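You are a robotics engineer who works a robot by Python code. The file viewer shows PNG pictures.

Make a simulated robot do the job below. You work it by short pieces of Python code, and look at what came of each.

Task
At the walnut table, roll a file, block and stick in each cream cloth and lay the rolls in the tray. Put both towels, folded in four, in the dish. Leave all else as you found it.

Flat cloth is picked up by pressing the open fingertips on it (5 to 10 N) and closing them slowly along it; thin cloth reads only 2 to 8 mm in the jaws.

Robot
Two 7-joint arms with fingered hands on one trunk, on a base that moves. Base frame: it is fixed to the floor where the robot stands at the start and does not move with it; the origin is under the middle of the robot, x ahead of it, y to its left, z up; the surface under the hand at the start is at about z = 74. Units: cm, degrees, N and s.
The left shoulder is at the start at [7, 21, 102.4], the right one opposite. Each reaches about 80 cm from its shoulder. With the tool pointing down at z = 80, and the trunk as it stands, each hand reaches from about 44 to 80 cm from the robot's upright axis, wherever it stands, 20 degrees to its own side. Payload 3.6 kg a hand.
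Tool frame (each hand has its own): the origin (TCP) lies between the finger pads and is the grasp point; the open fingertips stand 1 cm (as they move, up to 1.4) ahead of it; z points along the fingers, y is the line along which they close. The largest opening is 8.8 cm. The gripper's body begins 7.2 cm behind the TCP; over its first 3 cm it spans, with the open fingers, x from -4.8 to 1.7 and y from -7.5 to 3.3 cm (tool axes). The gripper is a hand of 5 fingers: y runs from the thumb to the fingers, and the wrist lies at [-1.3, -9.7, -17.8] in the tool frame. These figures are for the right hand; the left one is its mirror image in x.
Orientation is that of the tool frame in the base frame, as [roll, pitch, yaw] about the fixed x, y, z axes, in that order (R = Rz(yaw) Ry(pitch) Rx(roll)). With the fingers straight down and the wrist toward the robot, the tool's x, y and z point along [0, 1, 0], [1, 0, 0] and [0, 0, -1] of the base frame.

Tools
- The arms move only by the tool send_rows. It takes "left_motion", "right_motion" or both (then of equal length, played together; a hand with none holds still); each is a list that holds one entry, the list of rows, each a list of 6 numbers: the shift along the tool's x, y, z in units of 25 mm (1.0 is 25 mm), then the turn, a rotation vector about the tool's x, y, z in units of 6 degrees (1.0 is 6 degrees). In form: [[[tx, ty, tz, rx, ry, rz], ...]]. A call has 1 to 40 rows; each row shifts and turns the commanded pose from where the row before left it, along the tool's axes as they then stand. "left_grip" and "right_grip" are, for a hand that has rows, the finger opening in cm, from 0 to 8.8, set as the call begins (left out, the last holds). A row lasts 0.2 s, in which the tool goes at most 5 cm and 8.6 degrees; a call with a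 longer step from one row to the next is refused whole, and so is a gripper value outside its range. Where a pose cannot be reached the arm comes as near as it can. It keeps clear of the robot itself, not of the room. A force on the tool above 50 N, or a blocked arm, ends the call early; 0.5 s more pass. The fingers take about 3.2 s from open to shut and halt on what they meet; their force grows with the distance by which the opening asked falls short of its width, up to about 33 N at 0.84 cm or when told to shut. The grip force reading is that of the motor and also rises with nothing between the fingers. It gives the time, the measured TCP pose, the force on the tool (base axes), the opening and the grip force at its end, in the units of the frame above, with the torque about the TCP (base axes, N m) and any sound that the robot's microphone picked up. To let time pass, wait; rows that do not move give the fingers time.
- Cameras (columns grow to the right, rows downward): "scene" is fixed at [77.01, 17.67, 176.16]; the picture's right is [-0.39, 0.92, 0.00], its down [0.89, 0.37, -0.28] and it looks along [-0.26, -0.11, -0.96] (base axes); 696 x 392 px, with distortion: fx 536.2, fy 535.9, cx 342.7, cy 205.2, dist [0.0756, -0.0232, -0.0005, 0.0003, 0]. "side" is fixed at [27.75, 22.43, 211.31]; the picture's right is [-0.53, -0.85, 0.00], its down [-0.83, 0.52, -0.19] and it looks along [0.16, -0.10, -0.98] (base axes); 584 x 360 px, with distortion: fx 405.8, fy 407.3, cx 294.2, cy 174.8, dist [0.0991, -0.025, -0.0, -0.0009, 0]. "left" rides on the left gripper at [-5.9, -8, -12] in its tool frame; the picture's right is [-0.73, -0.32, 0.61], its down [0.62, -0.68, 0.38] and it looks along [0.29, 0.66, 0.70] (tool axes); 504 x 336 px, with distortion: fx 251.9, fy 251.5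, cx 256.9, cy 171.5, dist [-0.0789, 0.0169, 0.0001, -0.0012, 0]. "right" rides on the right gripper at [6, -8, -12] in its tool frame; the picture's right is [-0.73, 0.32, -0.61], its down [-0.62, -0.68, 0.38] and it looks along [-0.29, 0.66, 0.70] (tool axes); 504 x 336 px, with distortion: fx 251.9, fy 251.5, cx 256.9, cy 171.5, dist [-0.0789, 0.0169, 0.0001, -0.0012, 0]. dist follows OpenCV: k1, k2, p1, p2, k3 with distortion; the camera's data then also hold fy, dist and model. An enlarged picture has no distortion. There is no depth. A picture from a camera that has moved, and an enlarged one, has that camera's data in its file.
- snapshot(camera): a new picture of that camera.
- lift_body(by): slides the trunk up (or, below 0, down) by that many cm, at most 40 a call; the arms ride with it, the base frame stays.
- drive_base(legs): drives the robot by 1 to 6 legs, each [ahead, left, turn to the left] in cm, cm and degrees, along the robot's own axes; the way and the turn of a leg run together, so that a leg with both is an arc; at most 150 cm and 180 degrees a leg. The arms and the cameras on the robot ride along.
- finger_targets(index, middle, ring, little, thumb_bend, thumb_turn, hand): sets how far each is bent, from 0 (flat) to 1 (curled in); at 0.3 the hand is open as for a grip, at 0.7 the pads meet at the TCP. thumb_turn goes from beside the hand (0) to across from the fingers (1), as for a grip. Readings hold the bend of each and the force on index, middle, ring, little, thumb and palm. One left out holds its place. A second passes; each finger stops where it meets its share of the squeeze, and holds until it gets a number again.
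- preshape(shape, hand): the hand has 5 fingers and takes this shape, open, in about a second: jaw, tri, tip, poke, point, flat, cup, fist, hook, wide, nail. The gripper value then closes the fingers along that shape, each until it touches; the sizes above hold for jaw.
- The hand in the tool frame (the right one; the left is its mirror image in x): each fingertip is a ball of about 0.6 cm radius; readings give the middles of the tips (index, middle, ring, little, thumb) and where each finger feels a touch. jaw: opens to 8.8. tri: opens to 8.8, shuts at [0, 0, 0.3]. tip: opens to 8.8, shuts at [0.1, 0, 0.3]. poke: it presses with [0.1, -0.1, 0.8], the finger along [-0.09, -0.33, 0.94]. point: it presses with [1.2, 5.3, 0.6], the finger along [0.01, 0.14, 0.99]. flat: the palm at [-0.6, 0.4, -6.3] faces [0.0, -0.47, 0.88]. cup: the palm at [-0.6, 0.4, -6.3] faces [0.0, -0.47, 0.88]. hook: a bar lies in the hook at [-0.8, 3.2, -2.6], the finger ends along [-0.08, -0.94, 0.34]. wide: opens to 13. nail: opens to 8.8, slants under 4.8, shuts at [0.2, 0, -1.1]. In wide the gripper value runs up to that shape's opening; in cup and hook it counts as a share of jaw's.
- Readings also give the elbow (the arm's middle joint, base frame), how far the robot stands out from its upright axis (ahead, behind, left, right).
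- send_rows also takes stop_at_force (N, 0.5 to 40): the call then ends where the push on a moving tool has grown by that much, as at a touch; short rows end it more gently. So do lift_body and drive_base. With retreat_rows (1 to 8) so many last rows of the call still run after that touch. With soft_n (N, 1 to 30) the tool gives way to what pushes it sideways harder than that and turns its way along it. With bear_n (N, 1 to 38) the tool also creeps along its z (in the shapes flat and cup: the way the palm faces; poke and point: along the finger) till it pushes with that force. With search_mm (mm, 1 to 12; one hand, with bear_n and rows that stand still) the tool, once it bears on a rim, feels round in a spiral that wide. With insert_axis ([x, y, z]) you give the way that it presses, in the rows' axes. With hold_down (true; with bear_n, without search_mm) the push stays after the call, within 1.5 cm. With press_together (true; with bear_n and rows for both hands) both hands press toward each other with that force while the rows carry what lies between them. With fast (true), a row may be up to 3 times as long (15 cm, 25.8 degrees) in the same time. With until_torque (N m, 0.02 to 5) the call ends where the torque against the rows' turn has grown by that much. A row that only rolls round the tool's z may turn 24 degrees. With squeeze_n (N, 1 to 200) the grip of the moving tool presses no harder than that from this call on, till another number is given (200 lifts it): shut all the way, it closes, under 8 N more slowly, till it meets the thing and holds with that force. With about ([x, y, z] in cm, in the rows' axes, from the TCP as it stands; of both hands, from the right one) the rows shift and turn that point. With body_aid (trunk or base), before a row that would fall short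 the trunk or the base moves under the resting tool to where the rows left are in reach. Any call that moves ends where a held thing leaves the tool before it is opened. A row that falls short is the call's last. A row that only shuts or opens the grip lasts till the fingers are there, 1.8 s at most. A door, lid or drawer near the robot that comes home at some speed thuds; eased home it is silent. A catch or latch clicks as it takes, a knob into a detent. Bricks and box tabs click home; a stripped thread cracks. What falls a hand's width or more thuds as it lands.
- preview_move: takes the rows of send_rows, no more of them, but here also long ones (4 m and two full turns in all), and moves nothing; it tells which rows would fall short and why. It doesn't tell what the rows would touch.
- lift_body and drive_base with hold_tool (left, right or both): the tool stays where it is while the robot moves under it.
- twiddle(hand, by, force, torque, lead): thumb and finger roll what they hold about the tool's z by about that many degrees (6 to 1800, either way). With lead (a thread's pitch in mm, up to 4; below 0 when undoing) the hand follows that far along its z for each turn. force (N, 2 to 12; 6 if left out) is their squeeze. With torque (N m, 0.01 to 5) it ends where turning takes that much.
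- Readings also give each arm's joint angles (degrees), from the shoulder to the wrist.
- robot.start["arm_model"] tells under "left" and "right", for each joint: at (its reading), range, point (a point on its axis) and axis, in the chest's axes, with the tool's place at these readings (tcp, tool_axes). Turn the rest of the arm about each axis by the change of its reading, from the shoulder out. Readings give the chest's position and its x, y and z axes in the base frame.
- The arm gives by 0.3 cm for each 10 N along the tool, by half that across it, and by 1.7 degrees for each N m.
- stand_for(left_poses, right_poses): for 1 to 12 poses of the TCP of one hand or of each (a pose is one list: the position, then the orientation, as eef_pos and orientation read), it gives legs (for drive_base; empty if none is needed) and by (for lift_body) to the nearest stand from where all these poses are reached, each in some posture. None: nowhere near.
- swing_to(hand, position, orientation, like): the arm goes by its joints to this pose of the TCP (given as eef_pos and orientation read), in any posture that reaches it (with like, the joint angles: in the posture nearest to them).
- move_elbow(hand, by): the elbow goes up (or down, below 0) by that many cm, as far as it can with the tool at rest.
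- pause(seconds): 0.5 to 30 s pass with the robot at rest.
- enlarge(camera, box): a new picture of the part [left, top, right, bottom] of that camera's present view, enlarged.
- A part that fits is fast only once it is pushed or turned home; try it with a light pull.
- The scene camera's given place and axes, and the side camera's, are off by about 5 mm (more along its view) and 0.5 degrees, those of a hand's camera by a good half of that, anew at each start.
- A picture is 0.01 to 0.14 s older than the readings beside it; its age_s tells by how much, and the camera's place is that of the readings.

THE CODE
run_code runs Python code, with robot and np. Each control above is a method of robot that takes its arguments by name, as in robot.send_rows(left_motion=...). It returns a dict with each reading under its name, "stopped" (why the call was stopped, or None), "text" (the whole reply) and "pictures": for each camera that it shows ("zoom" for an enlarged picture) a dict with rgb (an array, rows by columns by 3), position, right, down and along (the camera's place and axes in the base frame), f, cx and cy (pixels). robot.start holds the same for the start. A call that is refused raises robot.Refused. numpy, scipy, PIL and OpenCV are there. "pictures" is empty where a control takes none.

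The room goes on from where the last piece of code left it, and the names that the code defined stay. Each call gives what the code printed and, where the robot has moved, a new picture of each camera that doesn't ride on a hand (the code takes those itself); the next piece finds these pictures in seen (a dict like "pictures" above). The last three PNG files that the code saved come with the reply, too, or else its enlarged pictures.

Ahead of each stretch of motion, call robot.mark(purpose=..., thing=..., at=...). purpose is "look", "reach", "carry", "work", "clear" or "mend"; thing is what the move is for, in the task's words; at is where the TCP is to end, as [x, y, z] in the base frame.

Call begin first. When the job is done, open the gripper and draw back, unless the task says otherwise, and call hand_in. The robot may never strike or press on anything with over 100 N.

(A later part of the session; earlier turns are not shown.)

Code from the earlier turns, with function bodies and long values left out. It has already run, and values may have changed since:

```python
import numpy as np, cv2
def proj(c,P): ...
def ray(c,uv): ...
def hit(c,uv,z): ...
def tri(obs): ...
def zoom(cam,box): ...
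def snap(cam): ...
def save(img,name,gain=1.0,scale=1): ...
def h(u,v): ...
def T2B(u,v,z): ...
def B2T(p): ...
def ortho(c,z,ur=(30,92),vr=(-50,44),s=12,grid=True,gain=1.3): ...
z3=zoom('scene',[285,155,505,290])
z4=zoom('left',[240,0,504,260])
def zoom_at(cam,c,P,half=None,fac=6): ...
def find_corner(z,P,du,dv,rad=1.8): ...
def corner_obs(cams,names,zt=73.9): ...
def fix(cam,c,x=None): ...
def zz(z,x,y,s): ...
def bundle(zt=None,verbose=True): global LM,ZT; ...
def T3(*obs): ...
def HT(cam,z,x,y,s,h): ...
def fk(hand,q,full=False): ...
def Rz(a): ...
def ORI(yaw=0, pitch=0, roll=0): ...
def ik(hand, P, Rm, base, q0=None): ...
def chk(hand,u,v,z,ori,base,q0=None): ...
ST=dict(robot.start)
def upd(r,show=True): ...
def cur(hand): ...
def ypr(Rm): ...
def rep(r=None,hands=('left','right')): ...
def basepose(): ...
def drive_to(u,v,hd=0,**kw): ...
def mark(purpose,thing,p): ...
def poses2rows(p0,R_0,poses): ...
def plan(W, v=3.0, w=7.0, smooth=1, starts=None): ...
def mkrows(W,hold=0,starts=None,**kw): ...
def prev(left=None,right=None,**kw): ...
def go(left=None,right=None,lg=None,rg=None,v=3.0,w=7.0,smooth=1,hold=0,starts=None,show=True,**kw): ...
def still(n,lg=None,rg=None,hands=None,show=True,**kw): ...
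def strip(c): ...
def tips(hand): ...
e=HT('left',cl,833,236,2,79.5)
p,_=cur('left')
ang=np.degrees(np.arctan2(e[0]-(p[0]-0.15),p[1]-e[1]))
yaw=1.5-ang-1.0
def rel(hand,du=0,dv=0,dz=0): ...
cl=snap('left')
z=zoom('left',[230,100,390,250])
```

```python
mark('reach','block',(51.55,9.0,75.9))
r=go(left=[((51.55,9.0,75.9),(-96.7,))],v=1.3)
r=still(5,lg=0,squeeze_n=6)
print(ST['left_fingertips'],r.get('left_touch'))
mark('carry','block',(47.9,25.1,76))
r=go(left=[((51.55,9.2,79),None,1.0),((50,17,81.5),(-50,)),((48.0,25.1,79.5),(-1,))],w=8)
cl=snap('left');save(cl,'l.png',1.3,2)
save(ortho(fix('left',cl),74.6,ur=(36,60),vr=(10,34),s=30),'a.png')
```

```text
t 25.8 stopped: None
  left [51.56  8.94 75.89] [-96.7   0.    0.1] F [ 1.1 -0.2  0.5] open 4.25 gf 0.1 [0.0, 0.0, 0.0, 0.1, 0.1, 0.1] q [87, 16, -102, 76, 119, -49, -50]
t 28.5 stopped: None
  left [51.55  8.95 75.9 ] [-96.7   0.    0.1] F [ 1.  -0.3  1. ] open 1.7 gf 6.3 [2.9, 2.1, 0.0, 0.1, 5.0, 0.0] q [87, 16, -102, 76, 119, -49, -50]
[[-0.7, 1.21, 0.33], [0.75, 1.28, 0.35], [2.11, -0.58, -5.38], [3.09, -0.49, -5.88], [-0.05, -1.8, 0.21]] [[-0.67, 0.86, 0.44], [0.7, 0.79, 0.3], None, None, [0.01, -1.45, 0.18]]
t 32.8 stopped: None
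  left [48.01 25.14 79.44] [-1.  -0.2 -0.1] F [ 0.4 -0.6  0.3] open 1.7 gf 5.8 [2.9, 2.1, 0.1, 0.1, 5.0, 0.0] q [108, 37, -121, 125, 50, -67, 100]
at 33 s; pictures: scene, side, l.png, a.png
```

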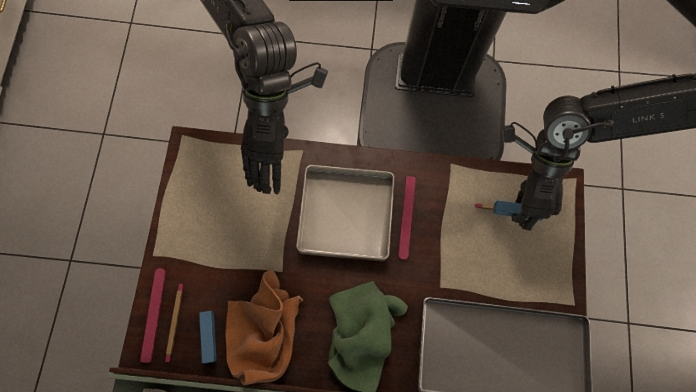

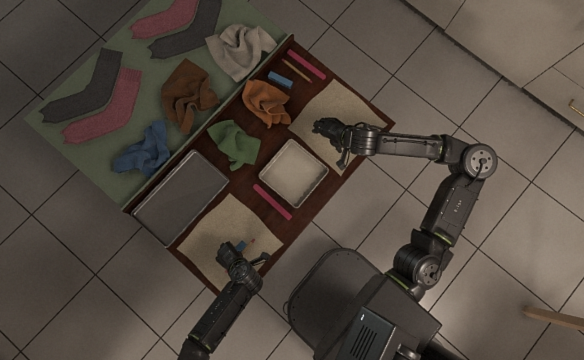

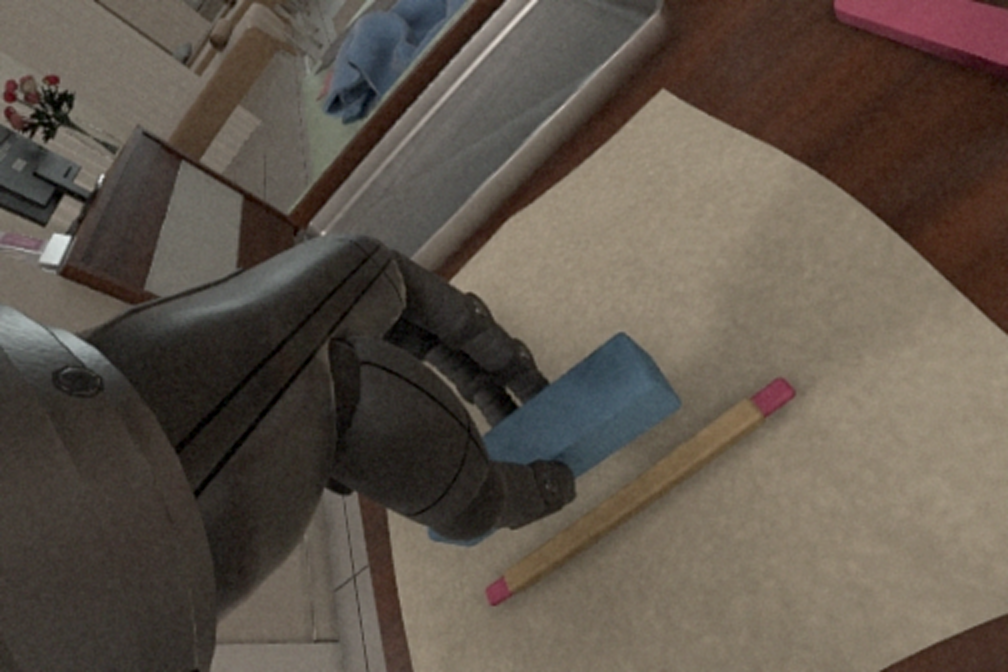

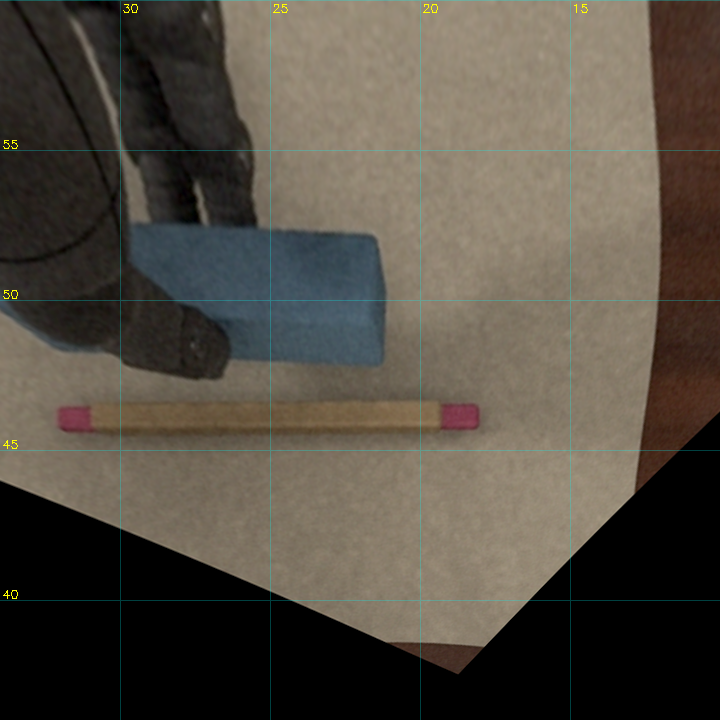

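```python
r=go(left=[((48.05,25.1,76.7),(0.5,))],v=1.2,show=False)
r=go(left=[((48.05,25.1,75.85),(0.5,))],v=0.3,smooth=0,stop_at_force=3)
mark('clear','block',(48,25.1,79))
r=still(4,lg=3.4,show=False)
mark('reach','file',(50,5,79))
r=go(left=[(rel('left',dz=3.5),None,1.3),((49.5,15,82),(-50,)),((50.05,5.0,79.5),(-90.5,))],w=8)
print(ST['left_fingertips'])
cl=snap('left');save(cl,'l.png',1.3,2)
save(ortho(fix('left',cl),74.5,ur=(36,60),vr=(-6,18),s=30),'a.png')
z=zoom('scene',[420,150,600,310]);save(z,'b.png',1.3,1.5)
```

```text
t 36.0 stopped: stopped in row 4 (left hand): the force on the tool changed by as much as was asked; the commanded pose now lies on the row's line, as far along as the tool got
  left [48.14 25.12 75.93] [ 0.4 -0.1  0.1] F [ 1.2 -0.1  4.1] open 1.92 gf 5.8 [3.1, 3.2, 0.1, 0.1, 5.3, 0.0] q [104, 35, -123, 123, 45, -66, 104]
t 42.0 stopped: None
  left [50.11  4.91 79.41] [-90.2   0.2   0.2] F [0.2 0.  0.8] open 3.44 gf 0.1 [0.1, 0.0, 0.1, 0.1, 0.0, 0.0] q [92, 12, -102, 80, 113, -46, -32]
[[-0.81, 2.25, 0.28], [0.81, 2.19, 0.29], [2.06, -0.58, -4.63], [3.06, -0.75, -5.19], [0.07, -2.4, 0.21]]
at 42 s; pictures: scene, side, l.png, a.png, b.png
```

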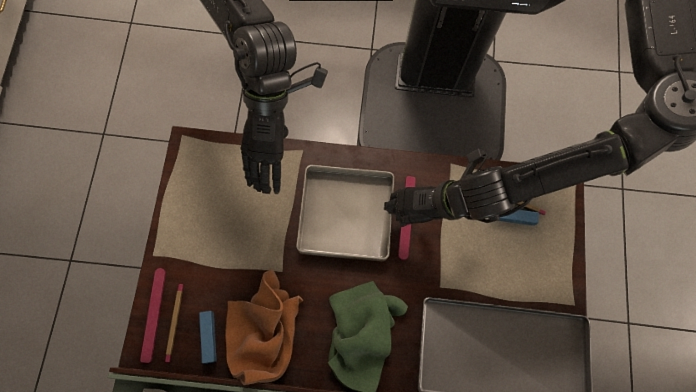

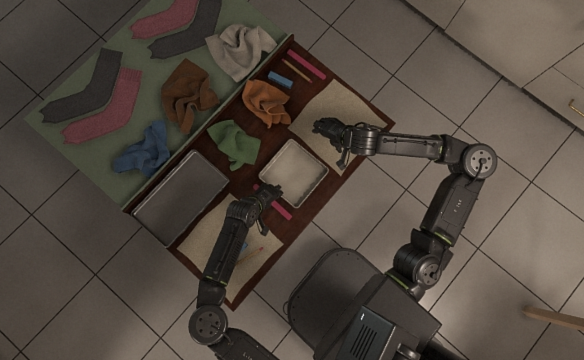

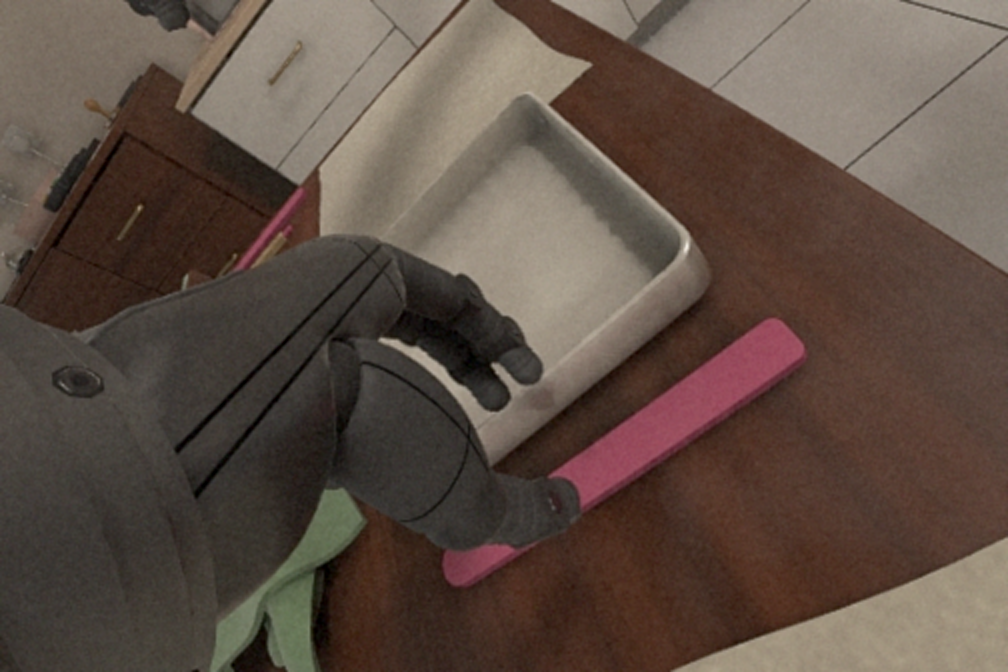

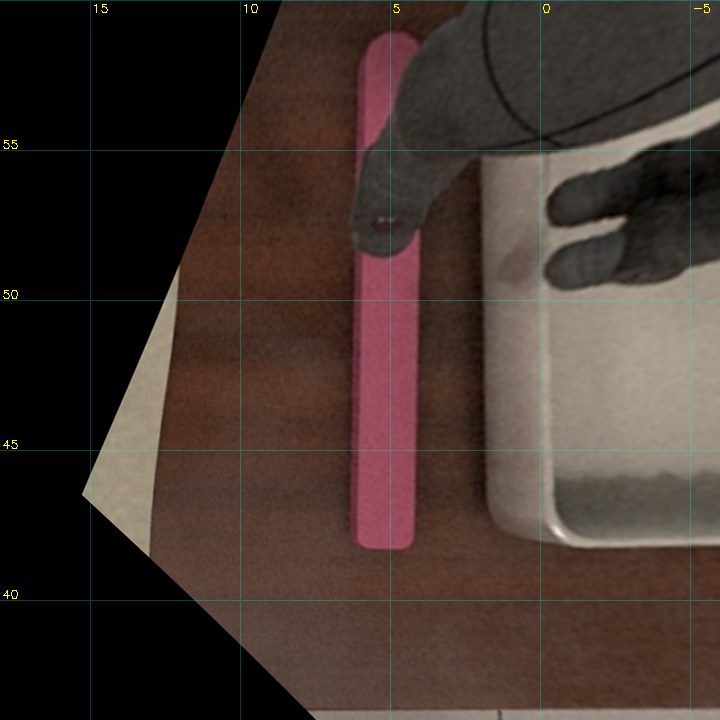

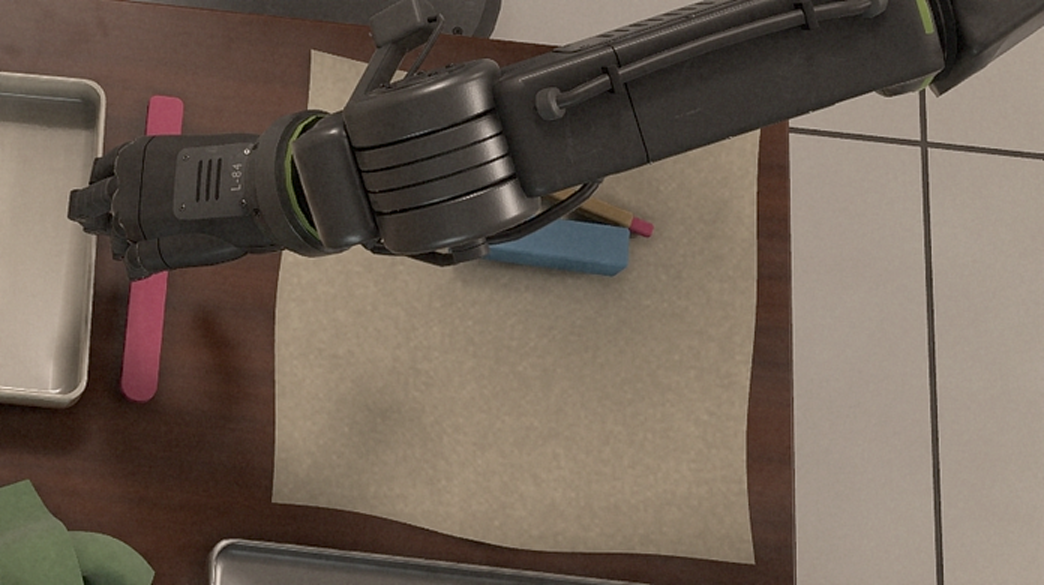

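```python
p,Rm=cur('left');c=fix('left',cl);Pb=T2B(*p)
def intool(px,x0):
    d=Rm.T@ray(c,(px[0]/2-.25,px[1]/2-.25));o=Rm.T@(c['position']-Pb);return (o+d*(x0-o[0])/d[0]).round(2)
for px in [(522,365),(497,338),(455,303),(415,280),(385,268)]: print('index centre',intool(px,-0.85))
for px in [(540,372),(522,332),(506,316),(470,278),(440,265),(400,248)]: print('index back',intool(px,-0.85))
for px in [(555,502),(520,510),(470,505),(410,450),(360,400)]: print('thumb centre',intool(px,0))
for px in [(575,520),(520,547),(445,547),(400,518)]: print('thumb back',intool(px,0))
z=zoom('side',[190,200,310,300]);save(z,'a.png',1.4,1.7)
```

```text
index centre [-0.85  2.29  0.15]
index centre [-0.85  3.12 -0.82]
index centre [-0.85  3.74 -2.66]
index centre [-0.85  3.61 -4.43]
index centre [-0.85  3.22 -5.65]
index back [-0.85  2.54  1.37]
index back [-0.85  4.81  1.55]
index back [-0.85  5.29  0.77]
index back [-0.85  6.52 -0.84]
index back [-0.85  5.85 -2.68]
index back [-0.85  5.09 -4.69]
thumb centre [-0.   -2.54  0.07]
thumb centre [ 0.   -3.11 -1.91]
thumb centre [ 0.   -3.3  -3.85]
thumb centre [ 0.   -2.23 -5.34]
thumb centre [ 0.   -1.27 -6.5 ]
thumb back [ 0.   -3.01  0.81]
thumb back [ 0.   -4.17 -2.49]
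thumb back [ 0.   -4.42 -5.01]
thumb back [ 0.   -3.95 -6.03]
at 42 s; pictures: a.png
```

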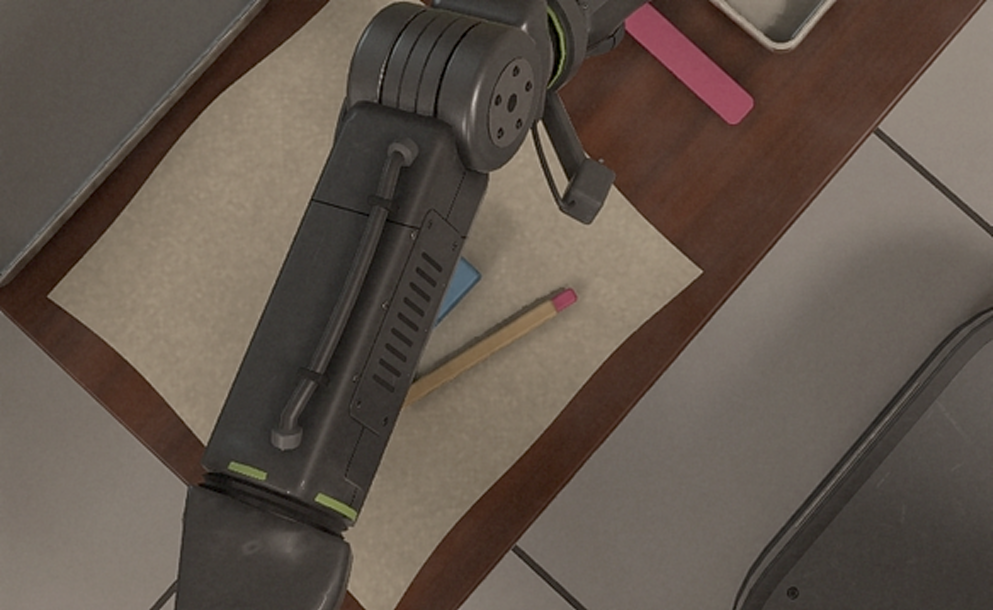

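```python
mark('reach','file',(50.2,7.4,75))
r=go(left=[((50.2,7.4,77.8),(-90.7,))],lg=7.0,v=1.0,hold=3)
print(tips('left').round(2))
cl=snap('left');save(cl,'l.png',1.3,2)
p,Rm=cur('left');c=fix('left',cl);Pb=T2B(*p)
cr=snap('right');save(zoom('right',[0,0,130,130]),'r.png',1.3,2)
```

```text
t 43.6 stopped: None
  left [50.21  7.45 77.81] [-90.7  -0.2   0.2] F [ 0.7 -0.4  1.1] open 6.88 gf 0.1 [0.0, 0.0, 0.1, 0.0, 0.0, 0.1] q [91, 16, -103, 83, 114, -44, -35]
[[49.37  3.39 77.6 ]
 [50.86  3.39 77.55]
 [52.3   8.02 82.43]
 [53.3   8.18 82.99]
 [50.26 11.59 77.55]]
at 44 s; pictures: scene, side, l.png, r.png
```

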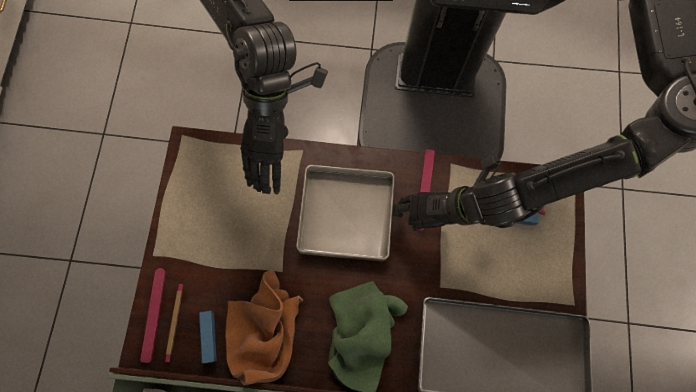

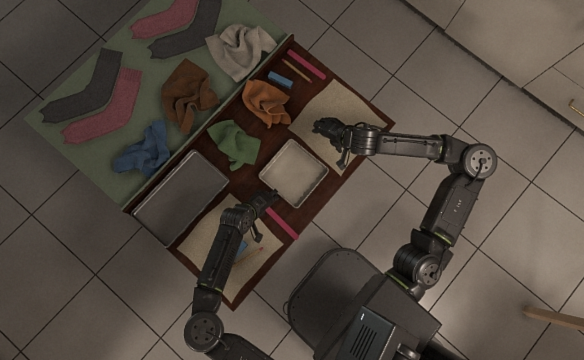

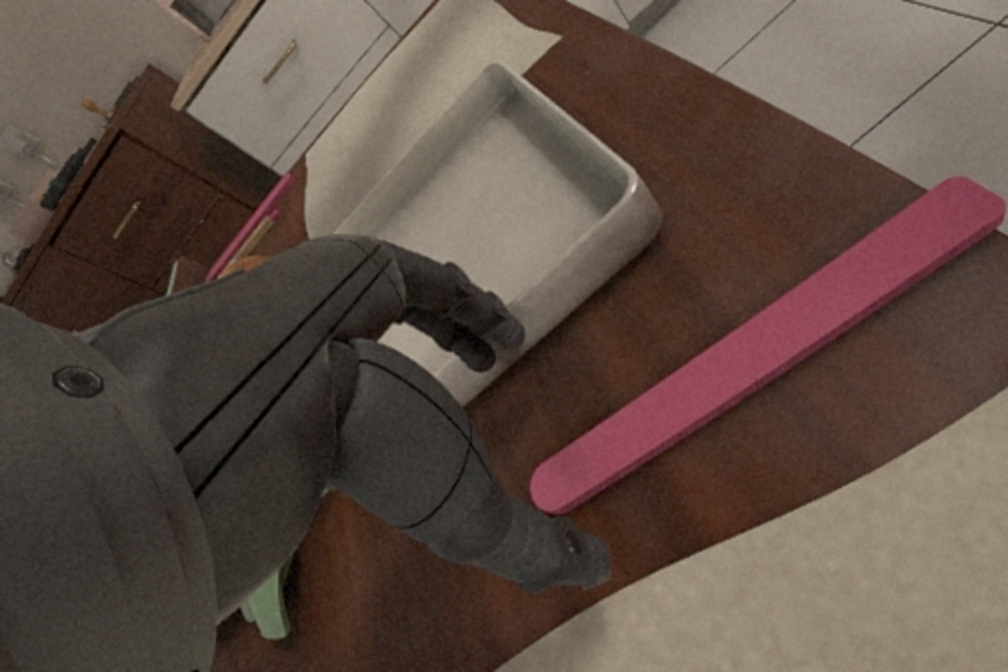

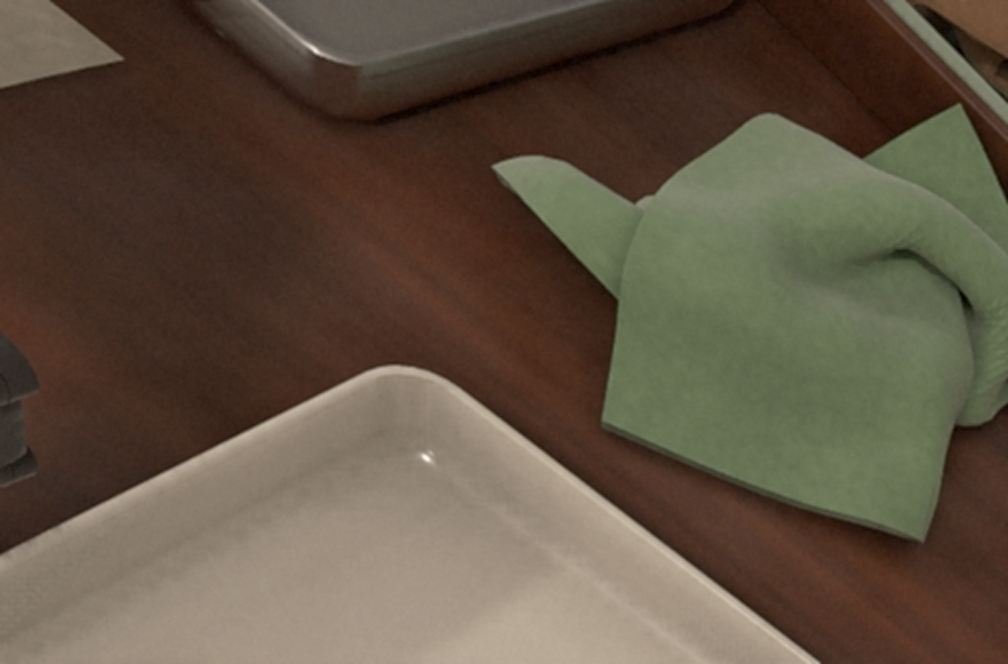

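```python
print(r['text'])
zs=zoom('scene',[370,120,500,260]);save(zs,'a.png',1.3,1.5)
zd=zoom('side',[240,180,330,260]);save(zd,'b.png',1.3,1.5)
save(ortho(fix('left',cl),74.5,ur=(32,60),vr=(-6,18),s=26),'c.png')
```

```text
time_s: 43.6
left_eef_pos: [46.03, 21.4, 77.81]
left_orientation: [179.8, 0.2, 15.8]
left_wrist_force: [0.8, -0.2, 1.1]
left_mean force: [0.99, -0.17, 0.95]
left_wrist_torque: [0.1, 0.1, -0.03]
left_opening: 6.88
left_finger_force: 0.1
left_shape: tri
left_bend: [0.38, 0.38, 0.95, 0.96, 0.39, 0.98]
left_finger forces: [0.0, 0.0, 0.1, 0.0, 0.0, 0.1]
left_fingertips: [[-0.79, 4.06, 0.23], [0.7, 4.05, 0.27], [2.06, -0.58, -4.63], [3.06, -0.75, -5.19], [0.0, -4.15, 0.25]]
left_joint angles: [90.9, 16.3, -103.2, 82.8, 113.5, -44.5, -35.3]
left_elbow: [23.7, 51.0, 102.0]
right_eef_pos: [51.37, -4.64, 92.08]
right_orientation: [-179.9, 0.0, 106.4]
right_wrist_force: [1.2, 1.0, 0.1]
right_mean force: [1.18, 0.79, -0.04]
right_wrist_torque: [-0.12, 0.14, -0.03]
right_opening: 8.77
right_finger_force: 0.1
right_shape: jaw
right_bend: [0.3, 0.3, 0.3, 0.3, 0.3, 0.97]
right_finger forces: [0.0, 0.0, 0.2, 0.0, 0.1, 0.1]
right_fingertips: [[0.52, 4.9, 0.21], [-0.88, 4.95, 0.29], [-2.32, 4.98, -0.07], [-3.63, 4.76, -1.66], [0.02, -4.97, 0.11]]
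right_joint angles: [124.2, 81.2, -111.7, 119.7, 76.8, -69.1, 41.1]
right_elbow: [23.2, -30.3, 105.5]
left joints allow a turn about the tool's z of: [50.0, -20.0]
trunk travel left (down, up): [-55.9, 38.1]
robot x, y, heading: [-3.93, 14.63, 16.4]
stands out: [57.0, 27.0, 34.0, 58.0]
chest position: [-4.07, 14.58, 102.21]
chest axes: [[0.9593, 0.2825, -0.0028], [-0.2825, 0.9593, 0.0014], [0.003, -0.0005, 1.0]]
at 44 s; pictures: a.png, b.png, c.png
```

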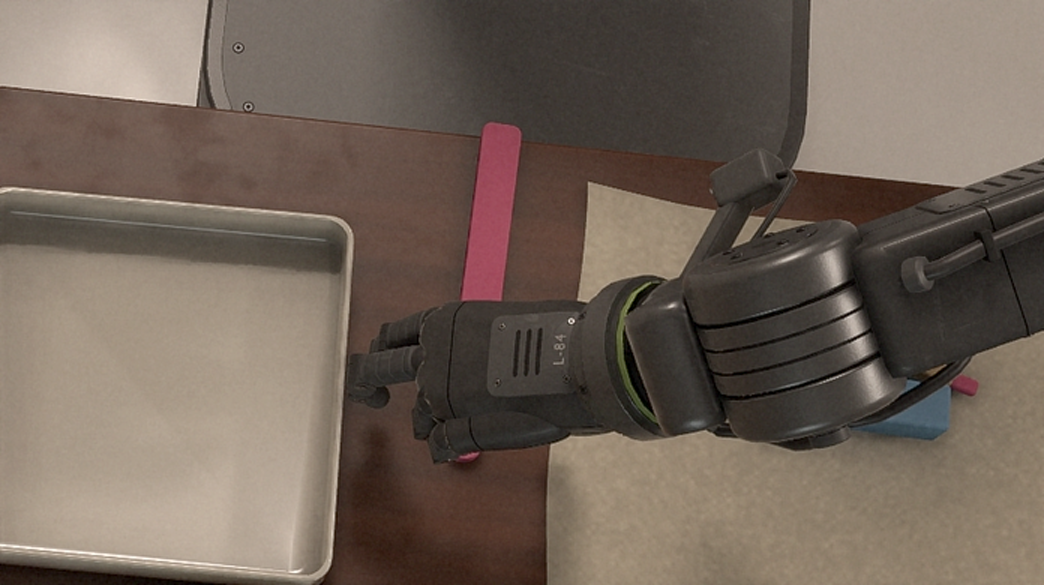

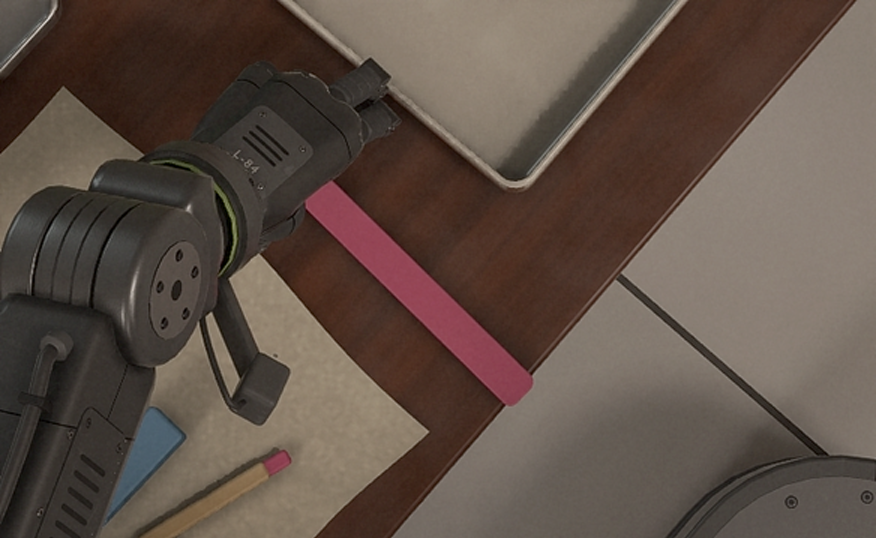

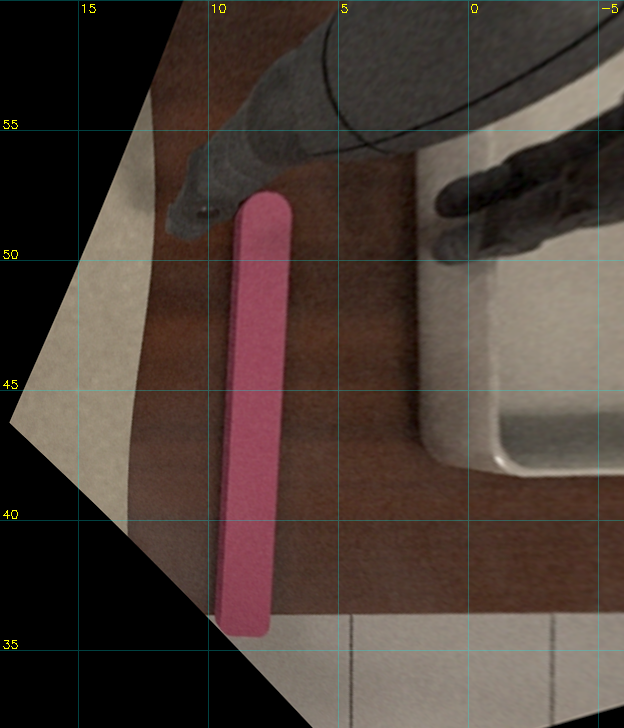

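```python
mark('reach','file',(44.05,8.25,75))
r=go(left=[((44.05,8.25,77.6),(-92.7,),1.5),((44.05,8.25,76.2),(-92.7,),1.0)],lg=3.6)
cl=snap('left');save(cl,'l.png',1.3,2)
save(ortho(fix('left',cl),74.5,ur=(32,60),vr=(-6,18),s=26),'c.png');print(tips('left').round(2))
```

```text
t 45.6 stopped: None
  left [44.11  8.23 76.21] [-92.8   0.   -0.3] F [ 1.1 -0.6  1. ] open 3.63 gf 0.0 [0.1, 0.0, 0.1, 0.1, 0.0, 0.0] q [93, 20, -109, 99, 105, -37, -24]
[[43.33  5.84 75.91]
 [44.69  5.75 75.89]
 [46.18  8.71 80.85]
 [47.18  8.83 81.42]
 [44.18 10.65 76.06]]
at 46 s; pictures: scene, side, l.png, c.png
```

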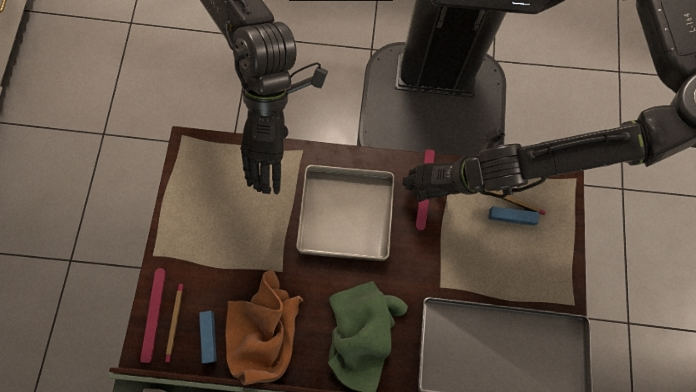

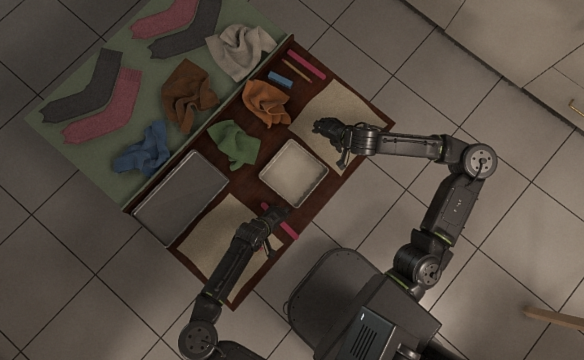

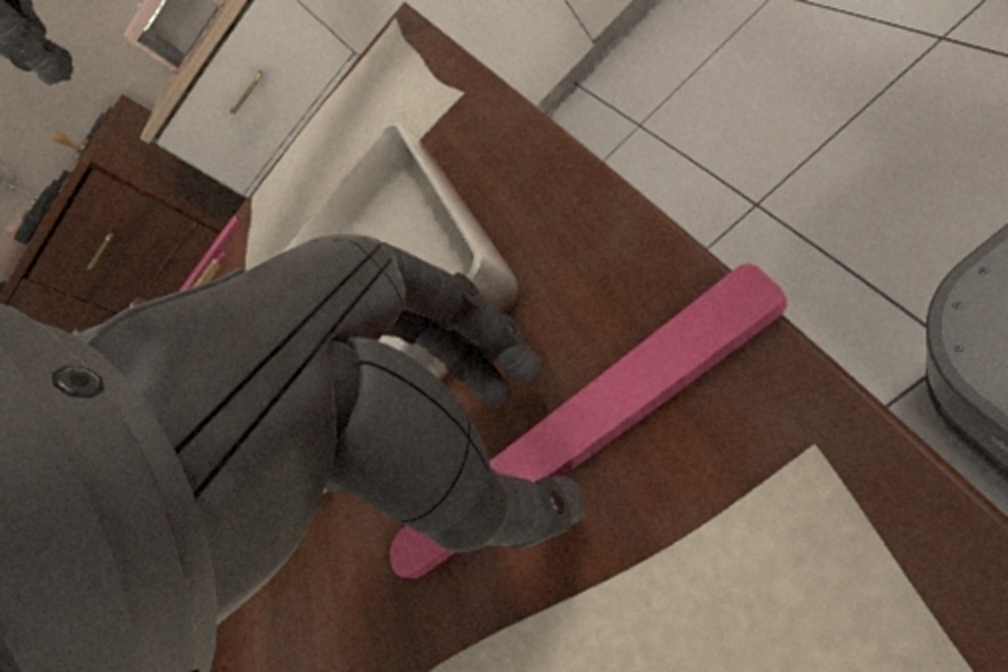

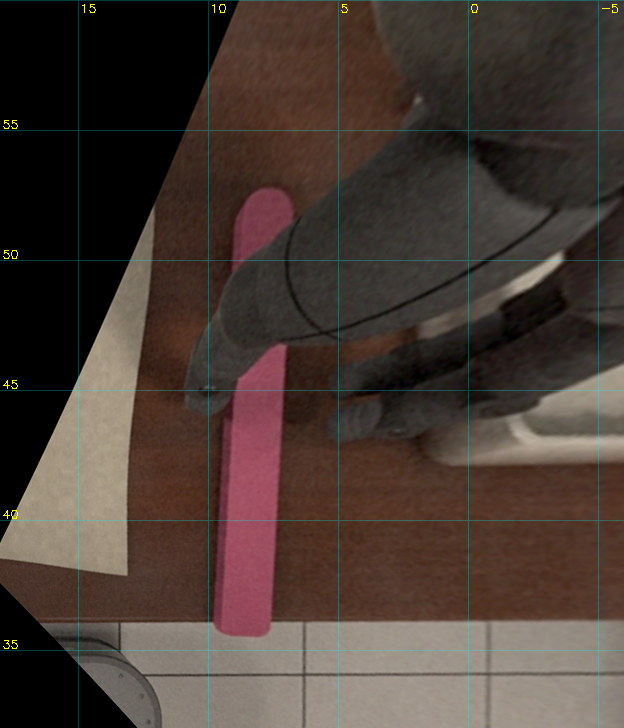

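```python
r=go(left=[((44.1,8.25,74.7),(-92.7,))],v=0.3,smooth=0,stop_at_force=3)
r=still(6,lg=0,squeeze_n=6,bear_n=2)
print(ST['left_fingertips'],r.get('left_touch'))
mark('carry','file',(47.9,25.1,77.3))
r=go(left=[(rel('left',dz=3),None,0.8)],smooth=0)
cl=snap('left');save(cl,'l.png',1.3,2)
save(ortho(fix('scene',zoom('scene',[420,150,600,310])),75.5,ur=(34,70),vr=(8,42),s=22),'b.png')
```

```text
t 47.6 stopped: stopped in row 6 (left hand): the force on the tool changed by as much as was asked; the commanded pose now lies on the row's line, as far along as the tool got
  left [44.09  8.28 74.97] [-92.8  -0.1  -0. ] F [ 0.7 -0.6  0.9] open 3.66 gf 0.1 [0.2, 0.1, 0.0, 0.1, 0.0, 0.0] q [92, 20, -109, 98, 105, -36, -25]
t 50.0 stopped: None
  left [44.05  8.23 75.  ] [-92.8  -0.1  -0. ] F [ 0.6 -0.5  3. ] open 1.44 gf 5.6 [5.4, 2.9, 0.0, 0.1, 6.3, 0.1] q [92, 20, -109, 98, 105, -36, -25]
[[-0.68, 1.11, 0.44], [0.72, 1.24, 0.3], [2.13, -0.58, -5.49], [3.05, -0.67, -5.8], [-0.03, -1.56, 0.23]] [[-0.71, 0.9, 0.61], [0.71, 0.72, 0.36], None, None, [0.05, -1.17, 0.32]]
t 51.2 stopped: stopped in row 4 (left hand): the held thing left the tool; the commanded pose is now the measured one
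  left [44.06  8.26 77.95] [-92.8  -0.1  -0. ] F [ 0.5 -0.3  0.2] open 0.44 gf 0.1 [0.1, 0.1, 0.0, 0.0, 0.0, 0.1] q [94, 21, -107, 99, 106, -39, -24]
at 51 s; pictures: scene, side, l.png, b.png
```

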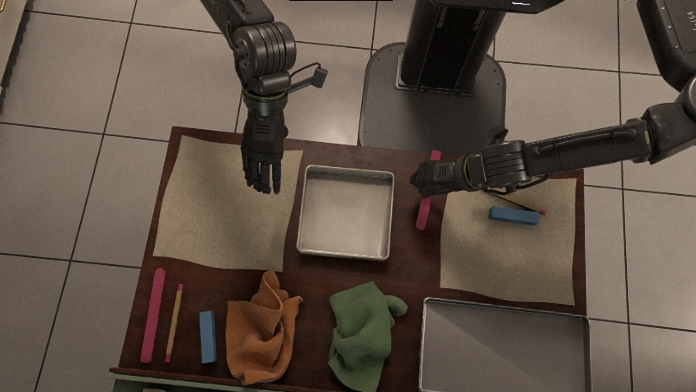

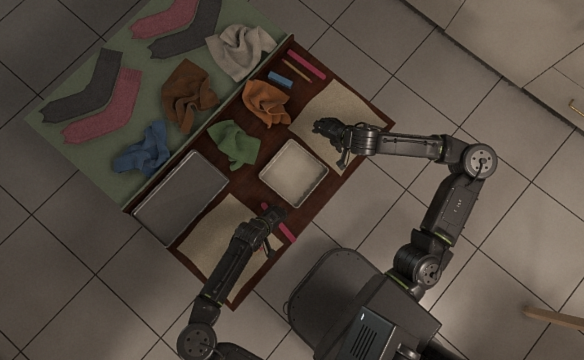

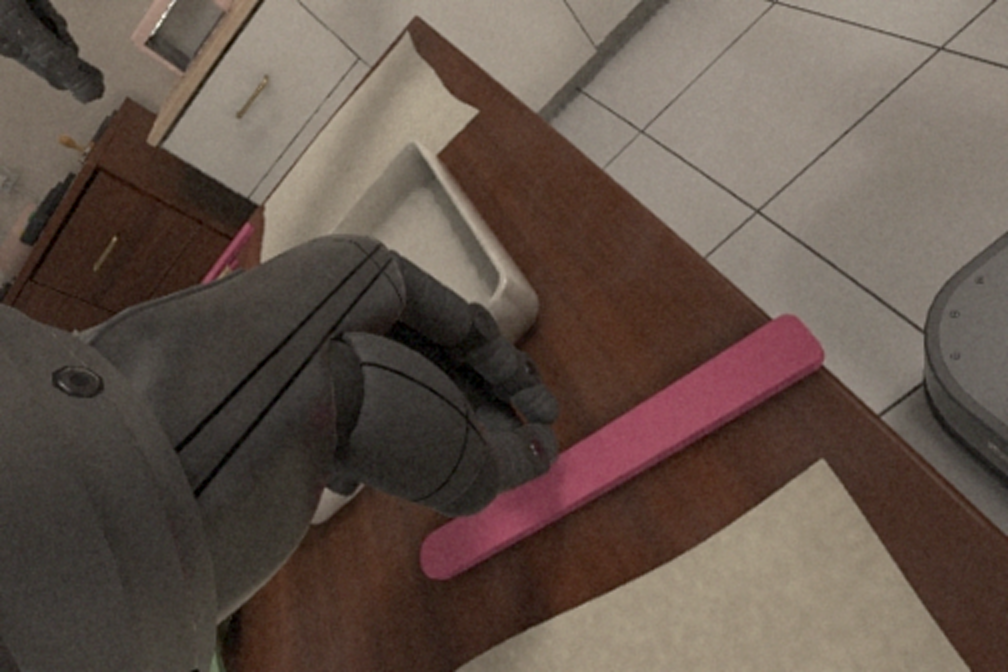

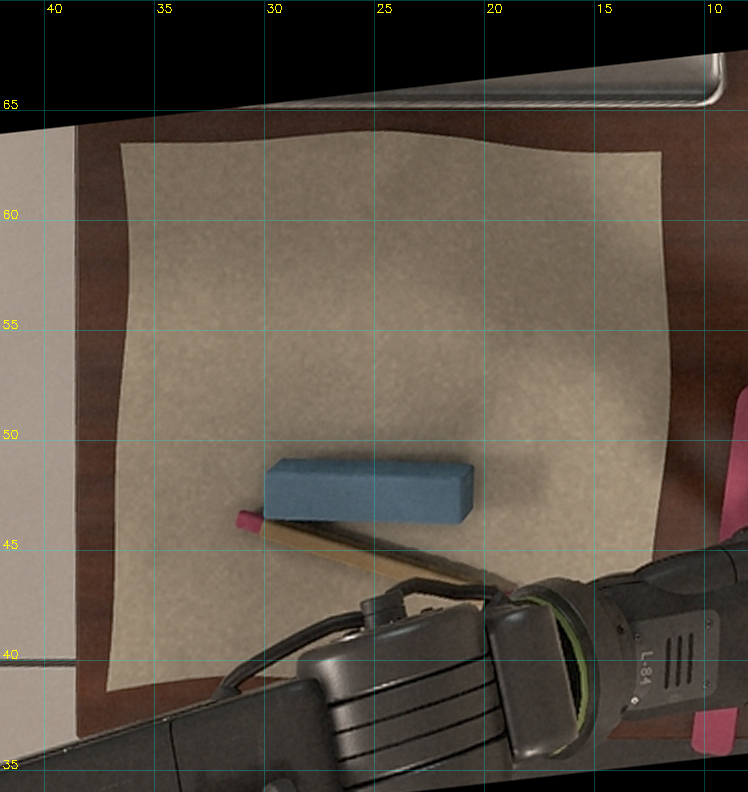

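```python
a=HT('left',cl,432,557,2,74.5);b=HT('left',cl,805,333,2,74.5);print(a,b,(a+b)/2,np.degrees(np.arctan2(a[1]-b[1],a[0]-b[0])))
fc=(a+b)/2;fy=np.degrees(np.arctan2(a[1]-b[1],a[0]-b[0]))-90
mark('mend','file',(fc[0],fc[1],74.4))
r=upd(robot.preshape(shape='nail',hand='left'));print(ST['left_fingertips'])
r=go(left=[((fc[0],fc[1],76.6),(fy,))],v=0.4,lg=3.2,hold=6)
print(ST['left_fingertips']);print(tips('left').round(2))
cl=snap('left');save(cl,'l.png',1.3,2)
save(ortho(fix('left',cl),74.5,ur=(32,60),vr=(-6,18),s=26),'c.png')
```

```text
[52.06  7.68 74.5 ] [35.7   9.91 74.5 ] [43.88   8.795 74.5  ] -7.762040311027488
t 52.1 stopped: None
  left [44.04  8.25 77.97] [-92.8  -0.1  -0. ] F [ 0.6 -0.1  0.1] open 8.07 gf 0.0 [0.0, 0.0, 0.0, 0.1, 0.0, 0.1] q [94, 21, -107, 99, 106, -39, -24]
  right [ 47.94 -19.04  92.08] [-0.1  0.1  0. ] F [0.5 0.6 0.3] open 8.77 gf 0.2 [0.1, 0.0, 0.0, 0.0, 0.1, 0.0] q [124, 81, -112, 120, 77, -69, 41]
[[-0.13, 4.78, 0.2], [0.75, -0.42, -3.75], [2.06, -0.54, -4.57], [2.98, -0.72, -5.21], [-0.01, -4.78, 0.23]]
t 54.7 stopped: None
  left [43.91  8.79 76.55] [-97.7   0.2  -0.2] F [ 1.3 -0.7  0.8] open 3.26 gf 0.1 [0.0, 0.1, 0.1, 0.0, 0.0, 0.0] q [91, 22, -105, 98, 108, -42, -32]
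[[-0.03, 2.31, -1.08], [0.78, -0.34, -3.87], [2.06, -0.54, -4.57], [3.12, -0.71, -5.13], [-0.12, -2.24, -1.13]]
[[43.56  6.5  77.62]
 [44.71  9.01 80.42]
 [46.    9.04 81.13]
 [47.07  9.06 81.69]
 [44.08 11.02 77.69]]
at 55 s; pictures: scene, side, l.png, c.png
```

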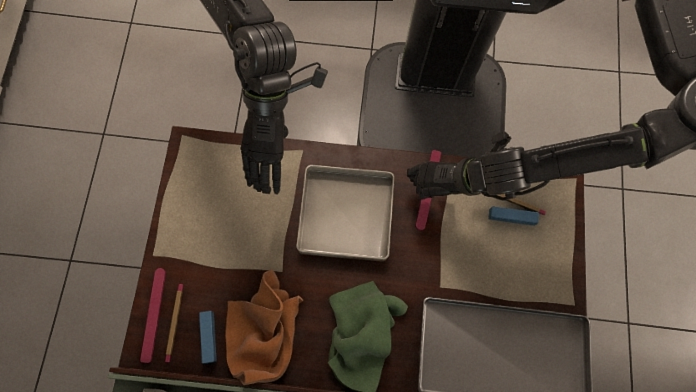

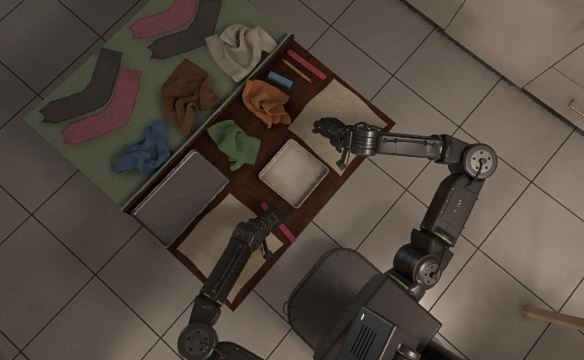

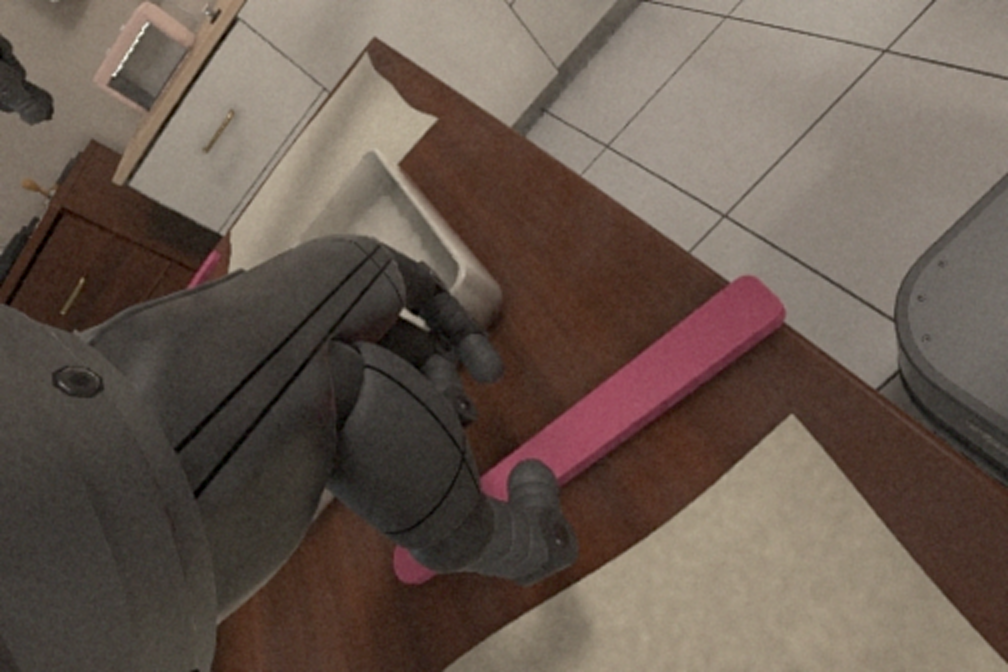

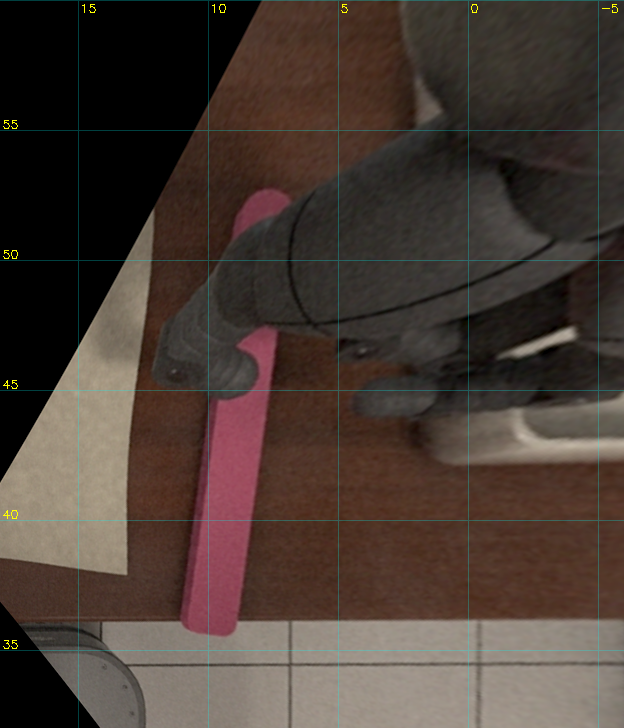

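```python
r=go(left=[((fc[0]+0.08,fc[1],74.3),(fy,))],v=1.0,show=False)
r=go(left=[((fc[0]+0.08,fc[1],73.2),(fy,))],v=0.3,smooth=0,stop_at_force=3)
print(r.get('left_touch'))
r=still(6,lg=0,squeeze_n=5,bear_n=3)
print(ST['left_fingertips'],r.get('left_touch'))
mark('carry','file',(47.9,25.1,75.8))
r=go(left=[(rel('left',dz=3.2),None,0.8)],smooth=0)
print(ST['left_fingertips'],r.get('left_touch'))
cl=snap('left');save(cl,'l.png',1.3,2)
```

```text
t 57.7 stopped: stopped in row 4 (left hand): the force on the tool changed by as much as was asked; the commanded pose now lies on the row's line, as far along as the tool got
  left [43.97  8.71 73.56] [-97.7   0.1  -0. ] F [ 0.7 -0.6  3. ] open 3.18 gf 0.1 [2.1, 0.0, 0.1, 0.0, 0.0, 0.0] q [87, 21, -106, 95, 106, -40, -34]
[[-0.4, 1.85, -0.38], None, None, None, None]
t 60.0 stopped: None
  left [44.    8.75 73.52] [-97.7   0.2   0. ] F [ 0.8 -0.2  3.3] open 1.48 gf 5.1 [7.4, 0.0, 0.1, 0.0, 5.5, 0.1] q [87, 21, -106, 95, 106, -40, -34]
[[-0.23, 1.22, -1.08], [0.73, -0.14, -4.75], [2.06, -0.47, -5.38], [3.08, -0.45, -5.88], [-0.22, -1.51, -1.18]] [[-0.18, 0.85, -0.85], None, None, None, [-0.18, -1.06, -1.0]]
t 61.3 stopped: None
  left [43.95  8.82 76.57] [-97.7   0.2   0. ] F [ 0.7 -0.6 -0.3] open 1.44 gf 5.0 [5.0, 0.0, 0.0, 0.0, 5.0, 0.1] q [90, 22, -104, 97, 107, -43, -32]
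[[-0.19, 1.26, -1.01], [0.73, -0.14, -4.75], [2.06, -0.47, -5.38], [3.08, -0.45, -5.88], [-0.22, -1.51, -1.18]] [[-0.12, 0.84, -0.91], None, None, None, [-0.19, -1.11, -1.03]]
at 61 s; pictures: scene, side, l.png
```

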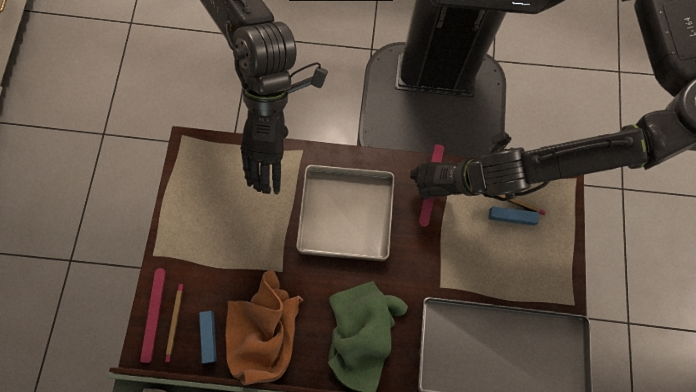

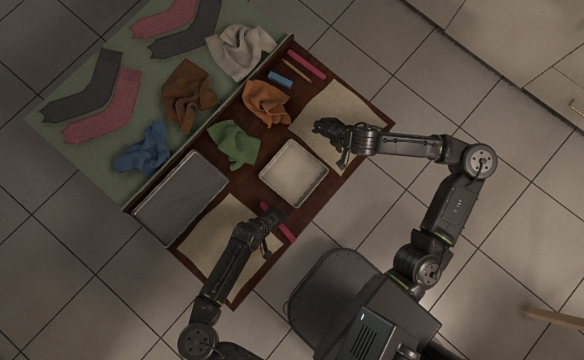

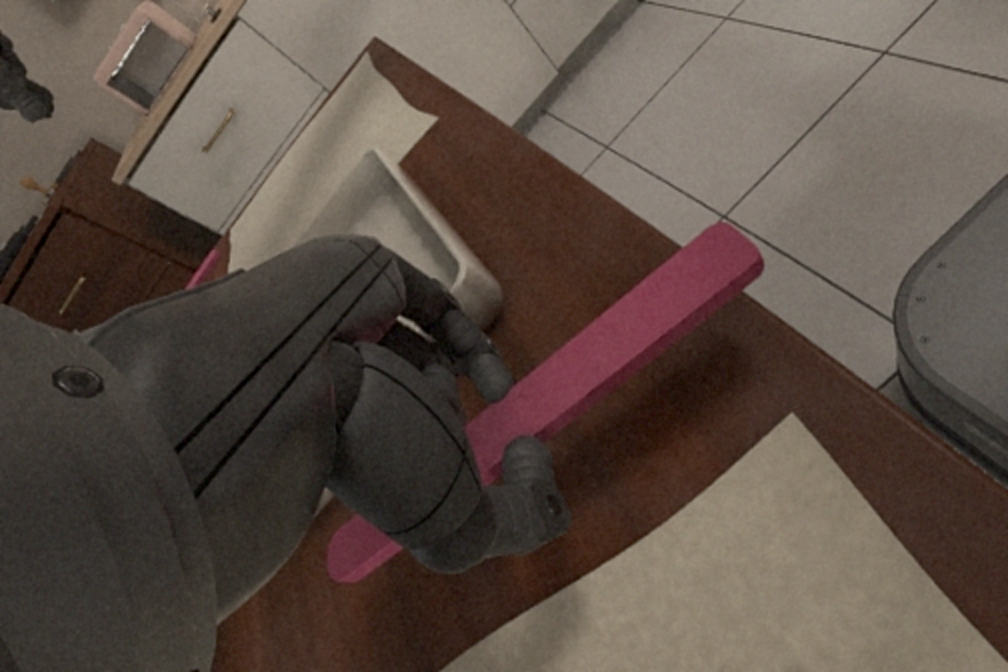

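```python
r=go(left=[((44.2,10,79),(-92,),1.5),((46,18,80),(-45,)),((47.85,25.1,77.6),(-0.5,))],w=6)
cl=snap('left');save(cl,'l.png',1.3,2)
save(ortho(fix('left',cl),76.2,ur=(36,60),vr=(12,36),s=30),'a.png')
p,_=cur('left');save(ortho(fix('left',cl),p[2]+1.0,ur=(36,60),vr=(12,36),s=30),'b.png')
```

```text
t 65.8 stopped: None
  left [47.95 25.08 77.6 ] [-0.7 -0.1 -0.1] F [ 0.3 -0.7  0.4] open 1.48 gf 4.9 [5.2, 0.0, 0.1, 0.0, 5.4, 0.0] q [98, 40, -112, 124, 46, -72, 96]
at 66 s; pictures: scene, side, l.png, a.png, b.png
```

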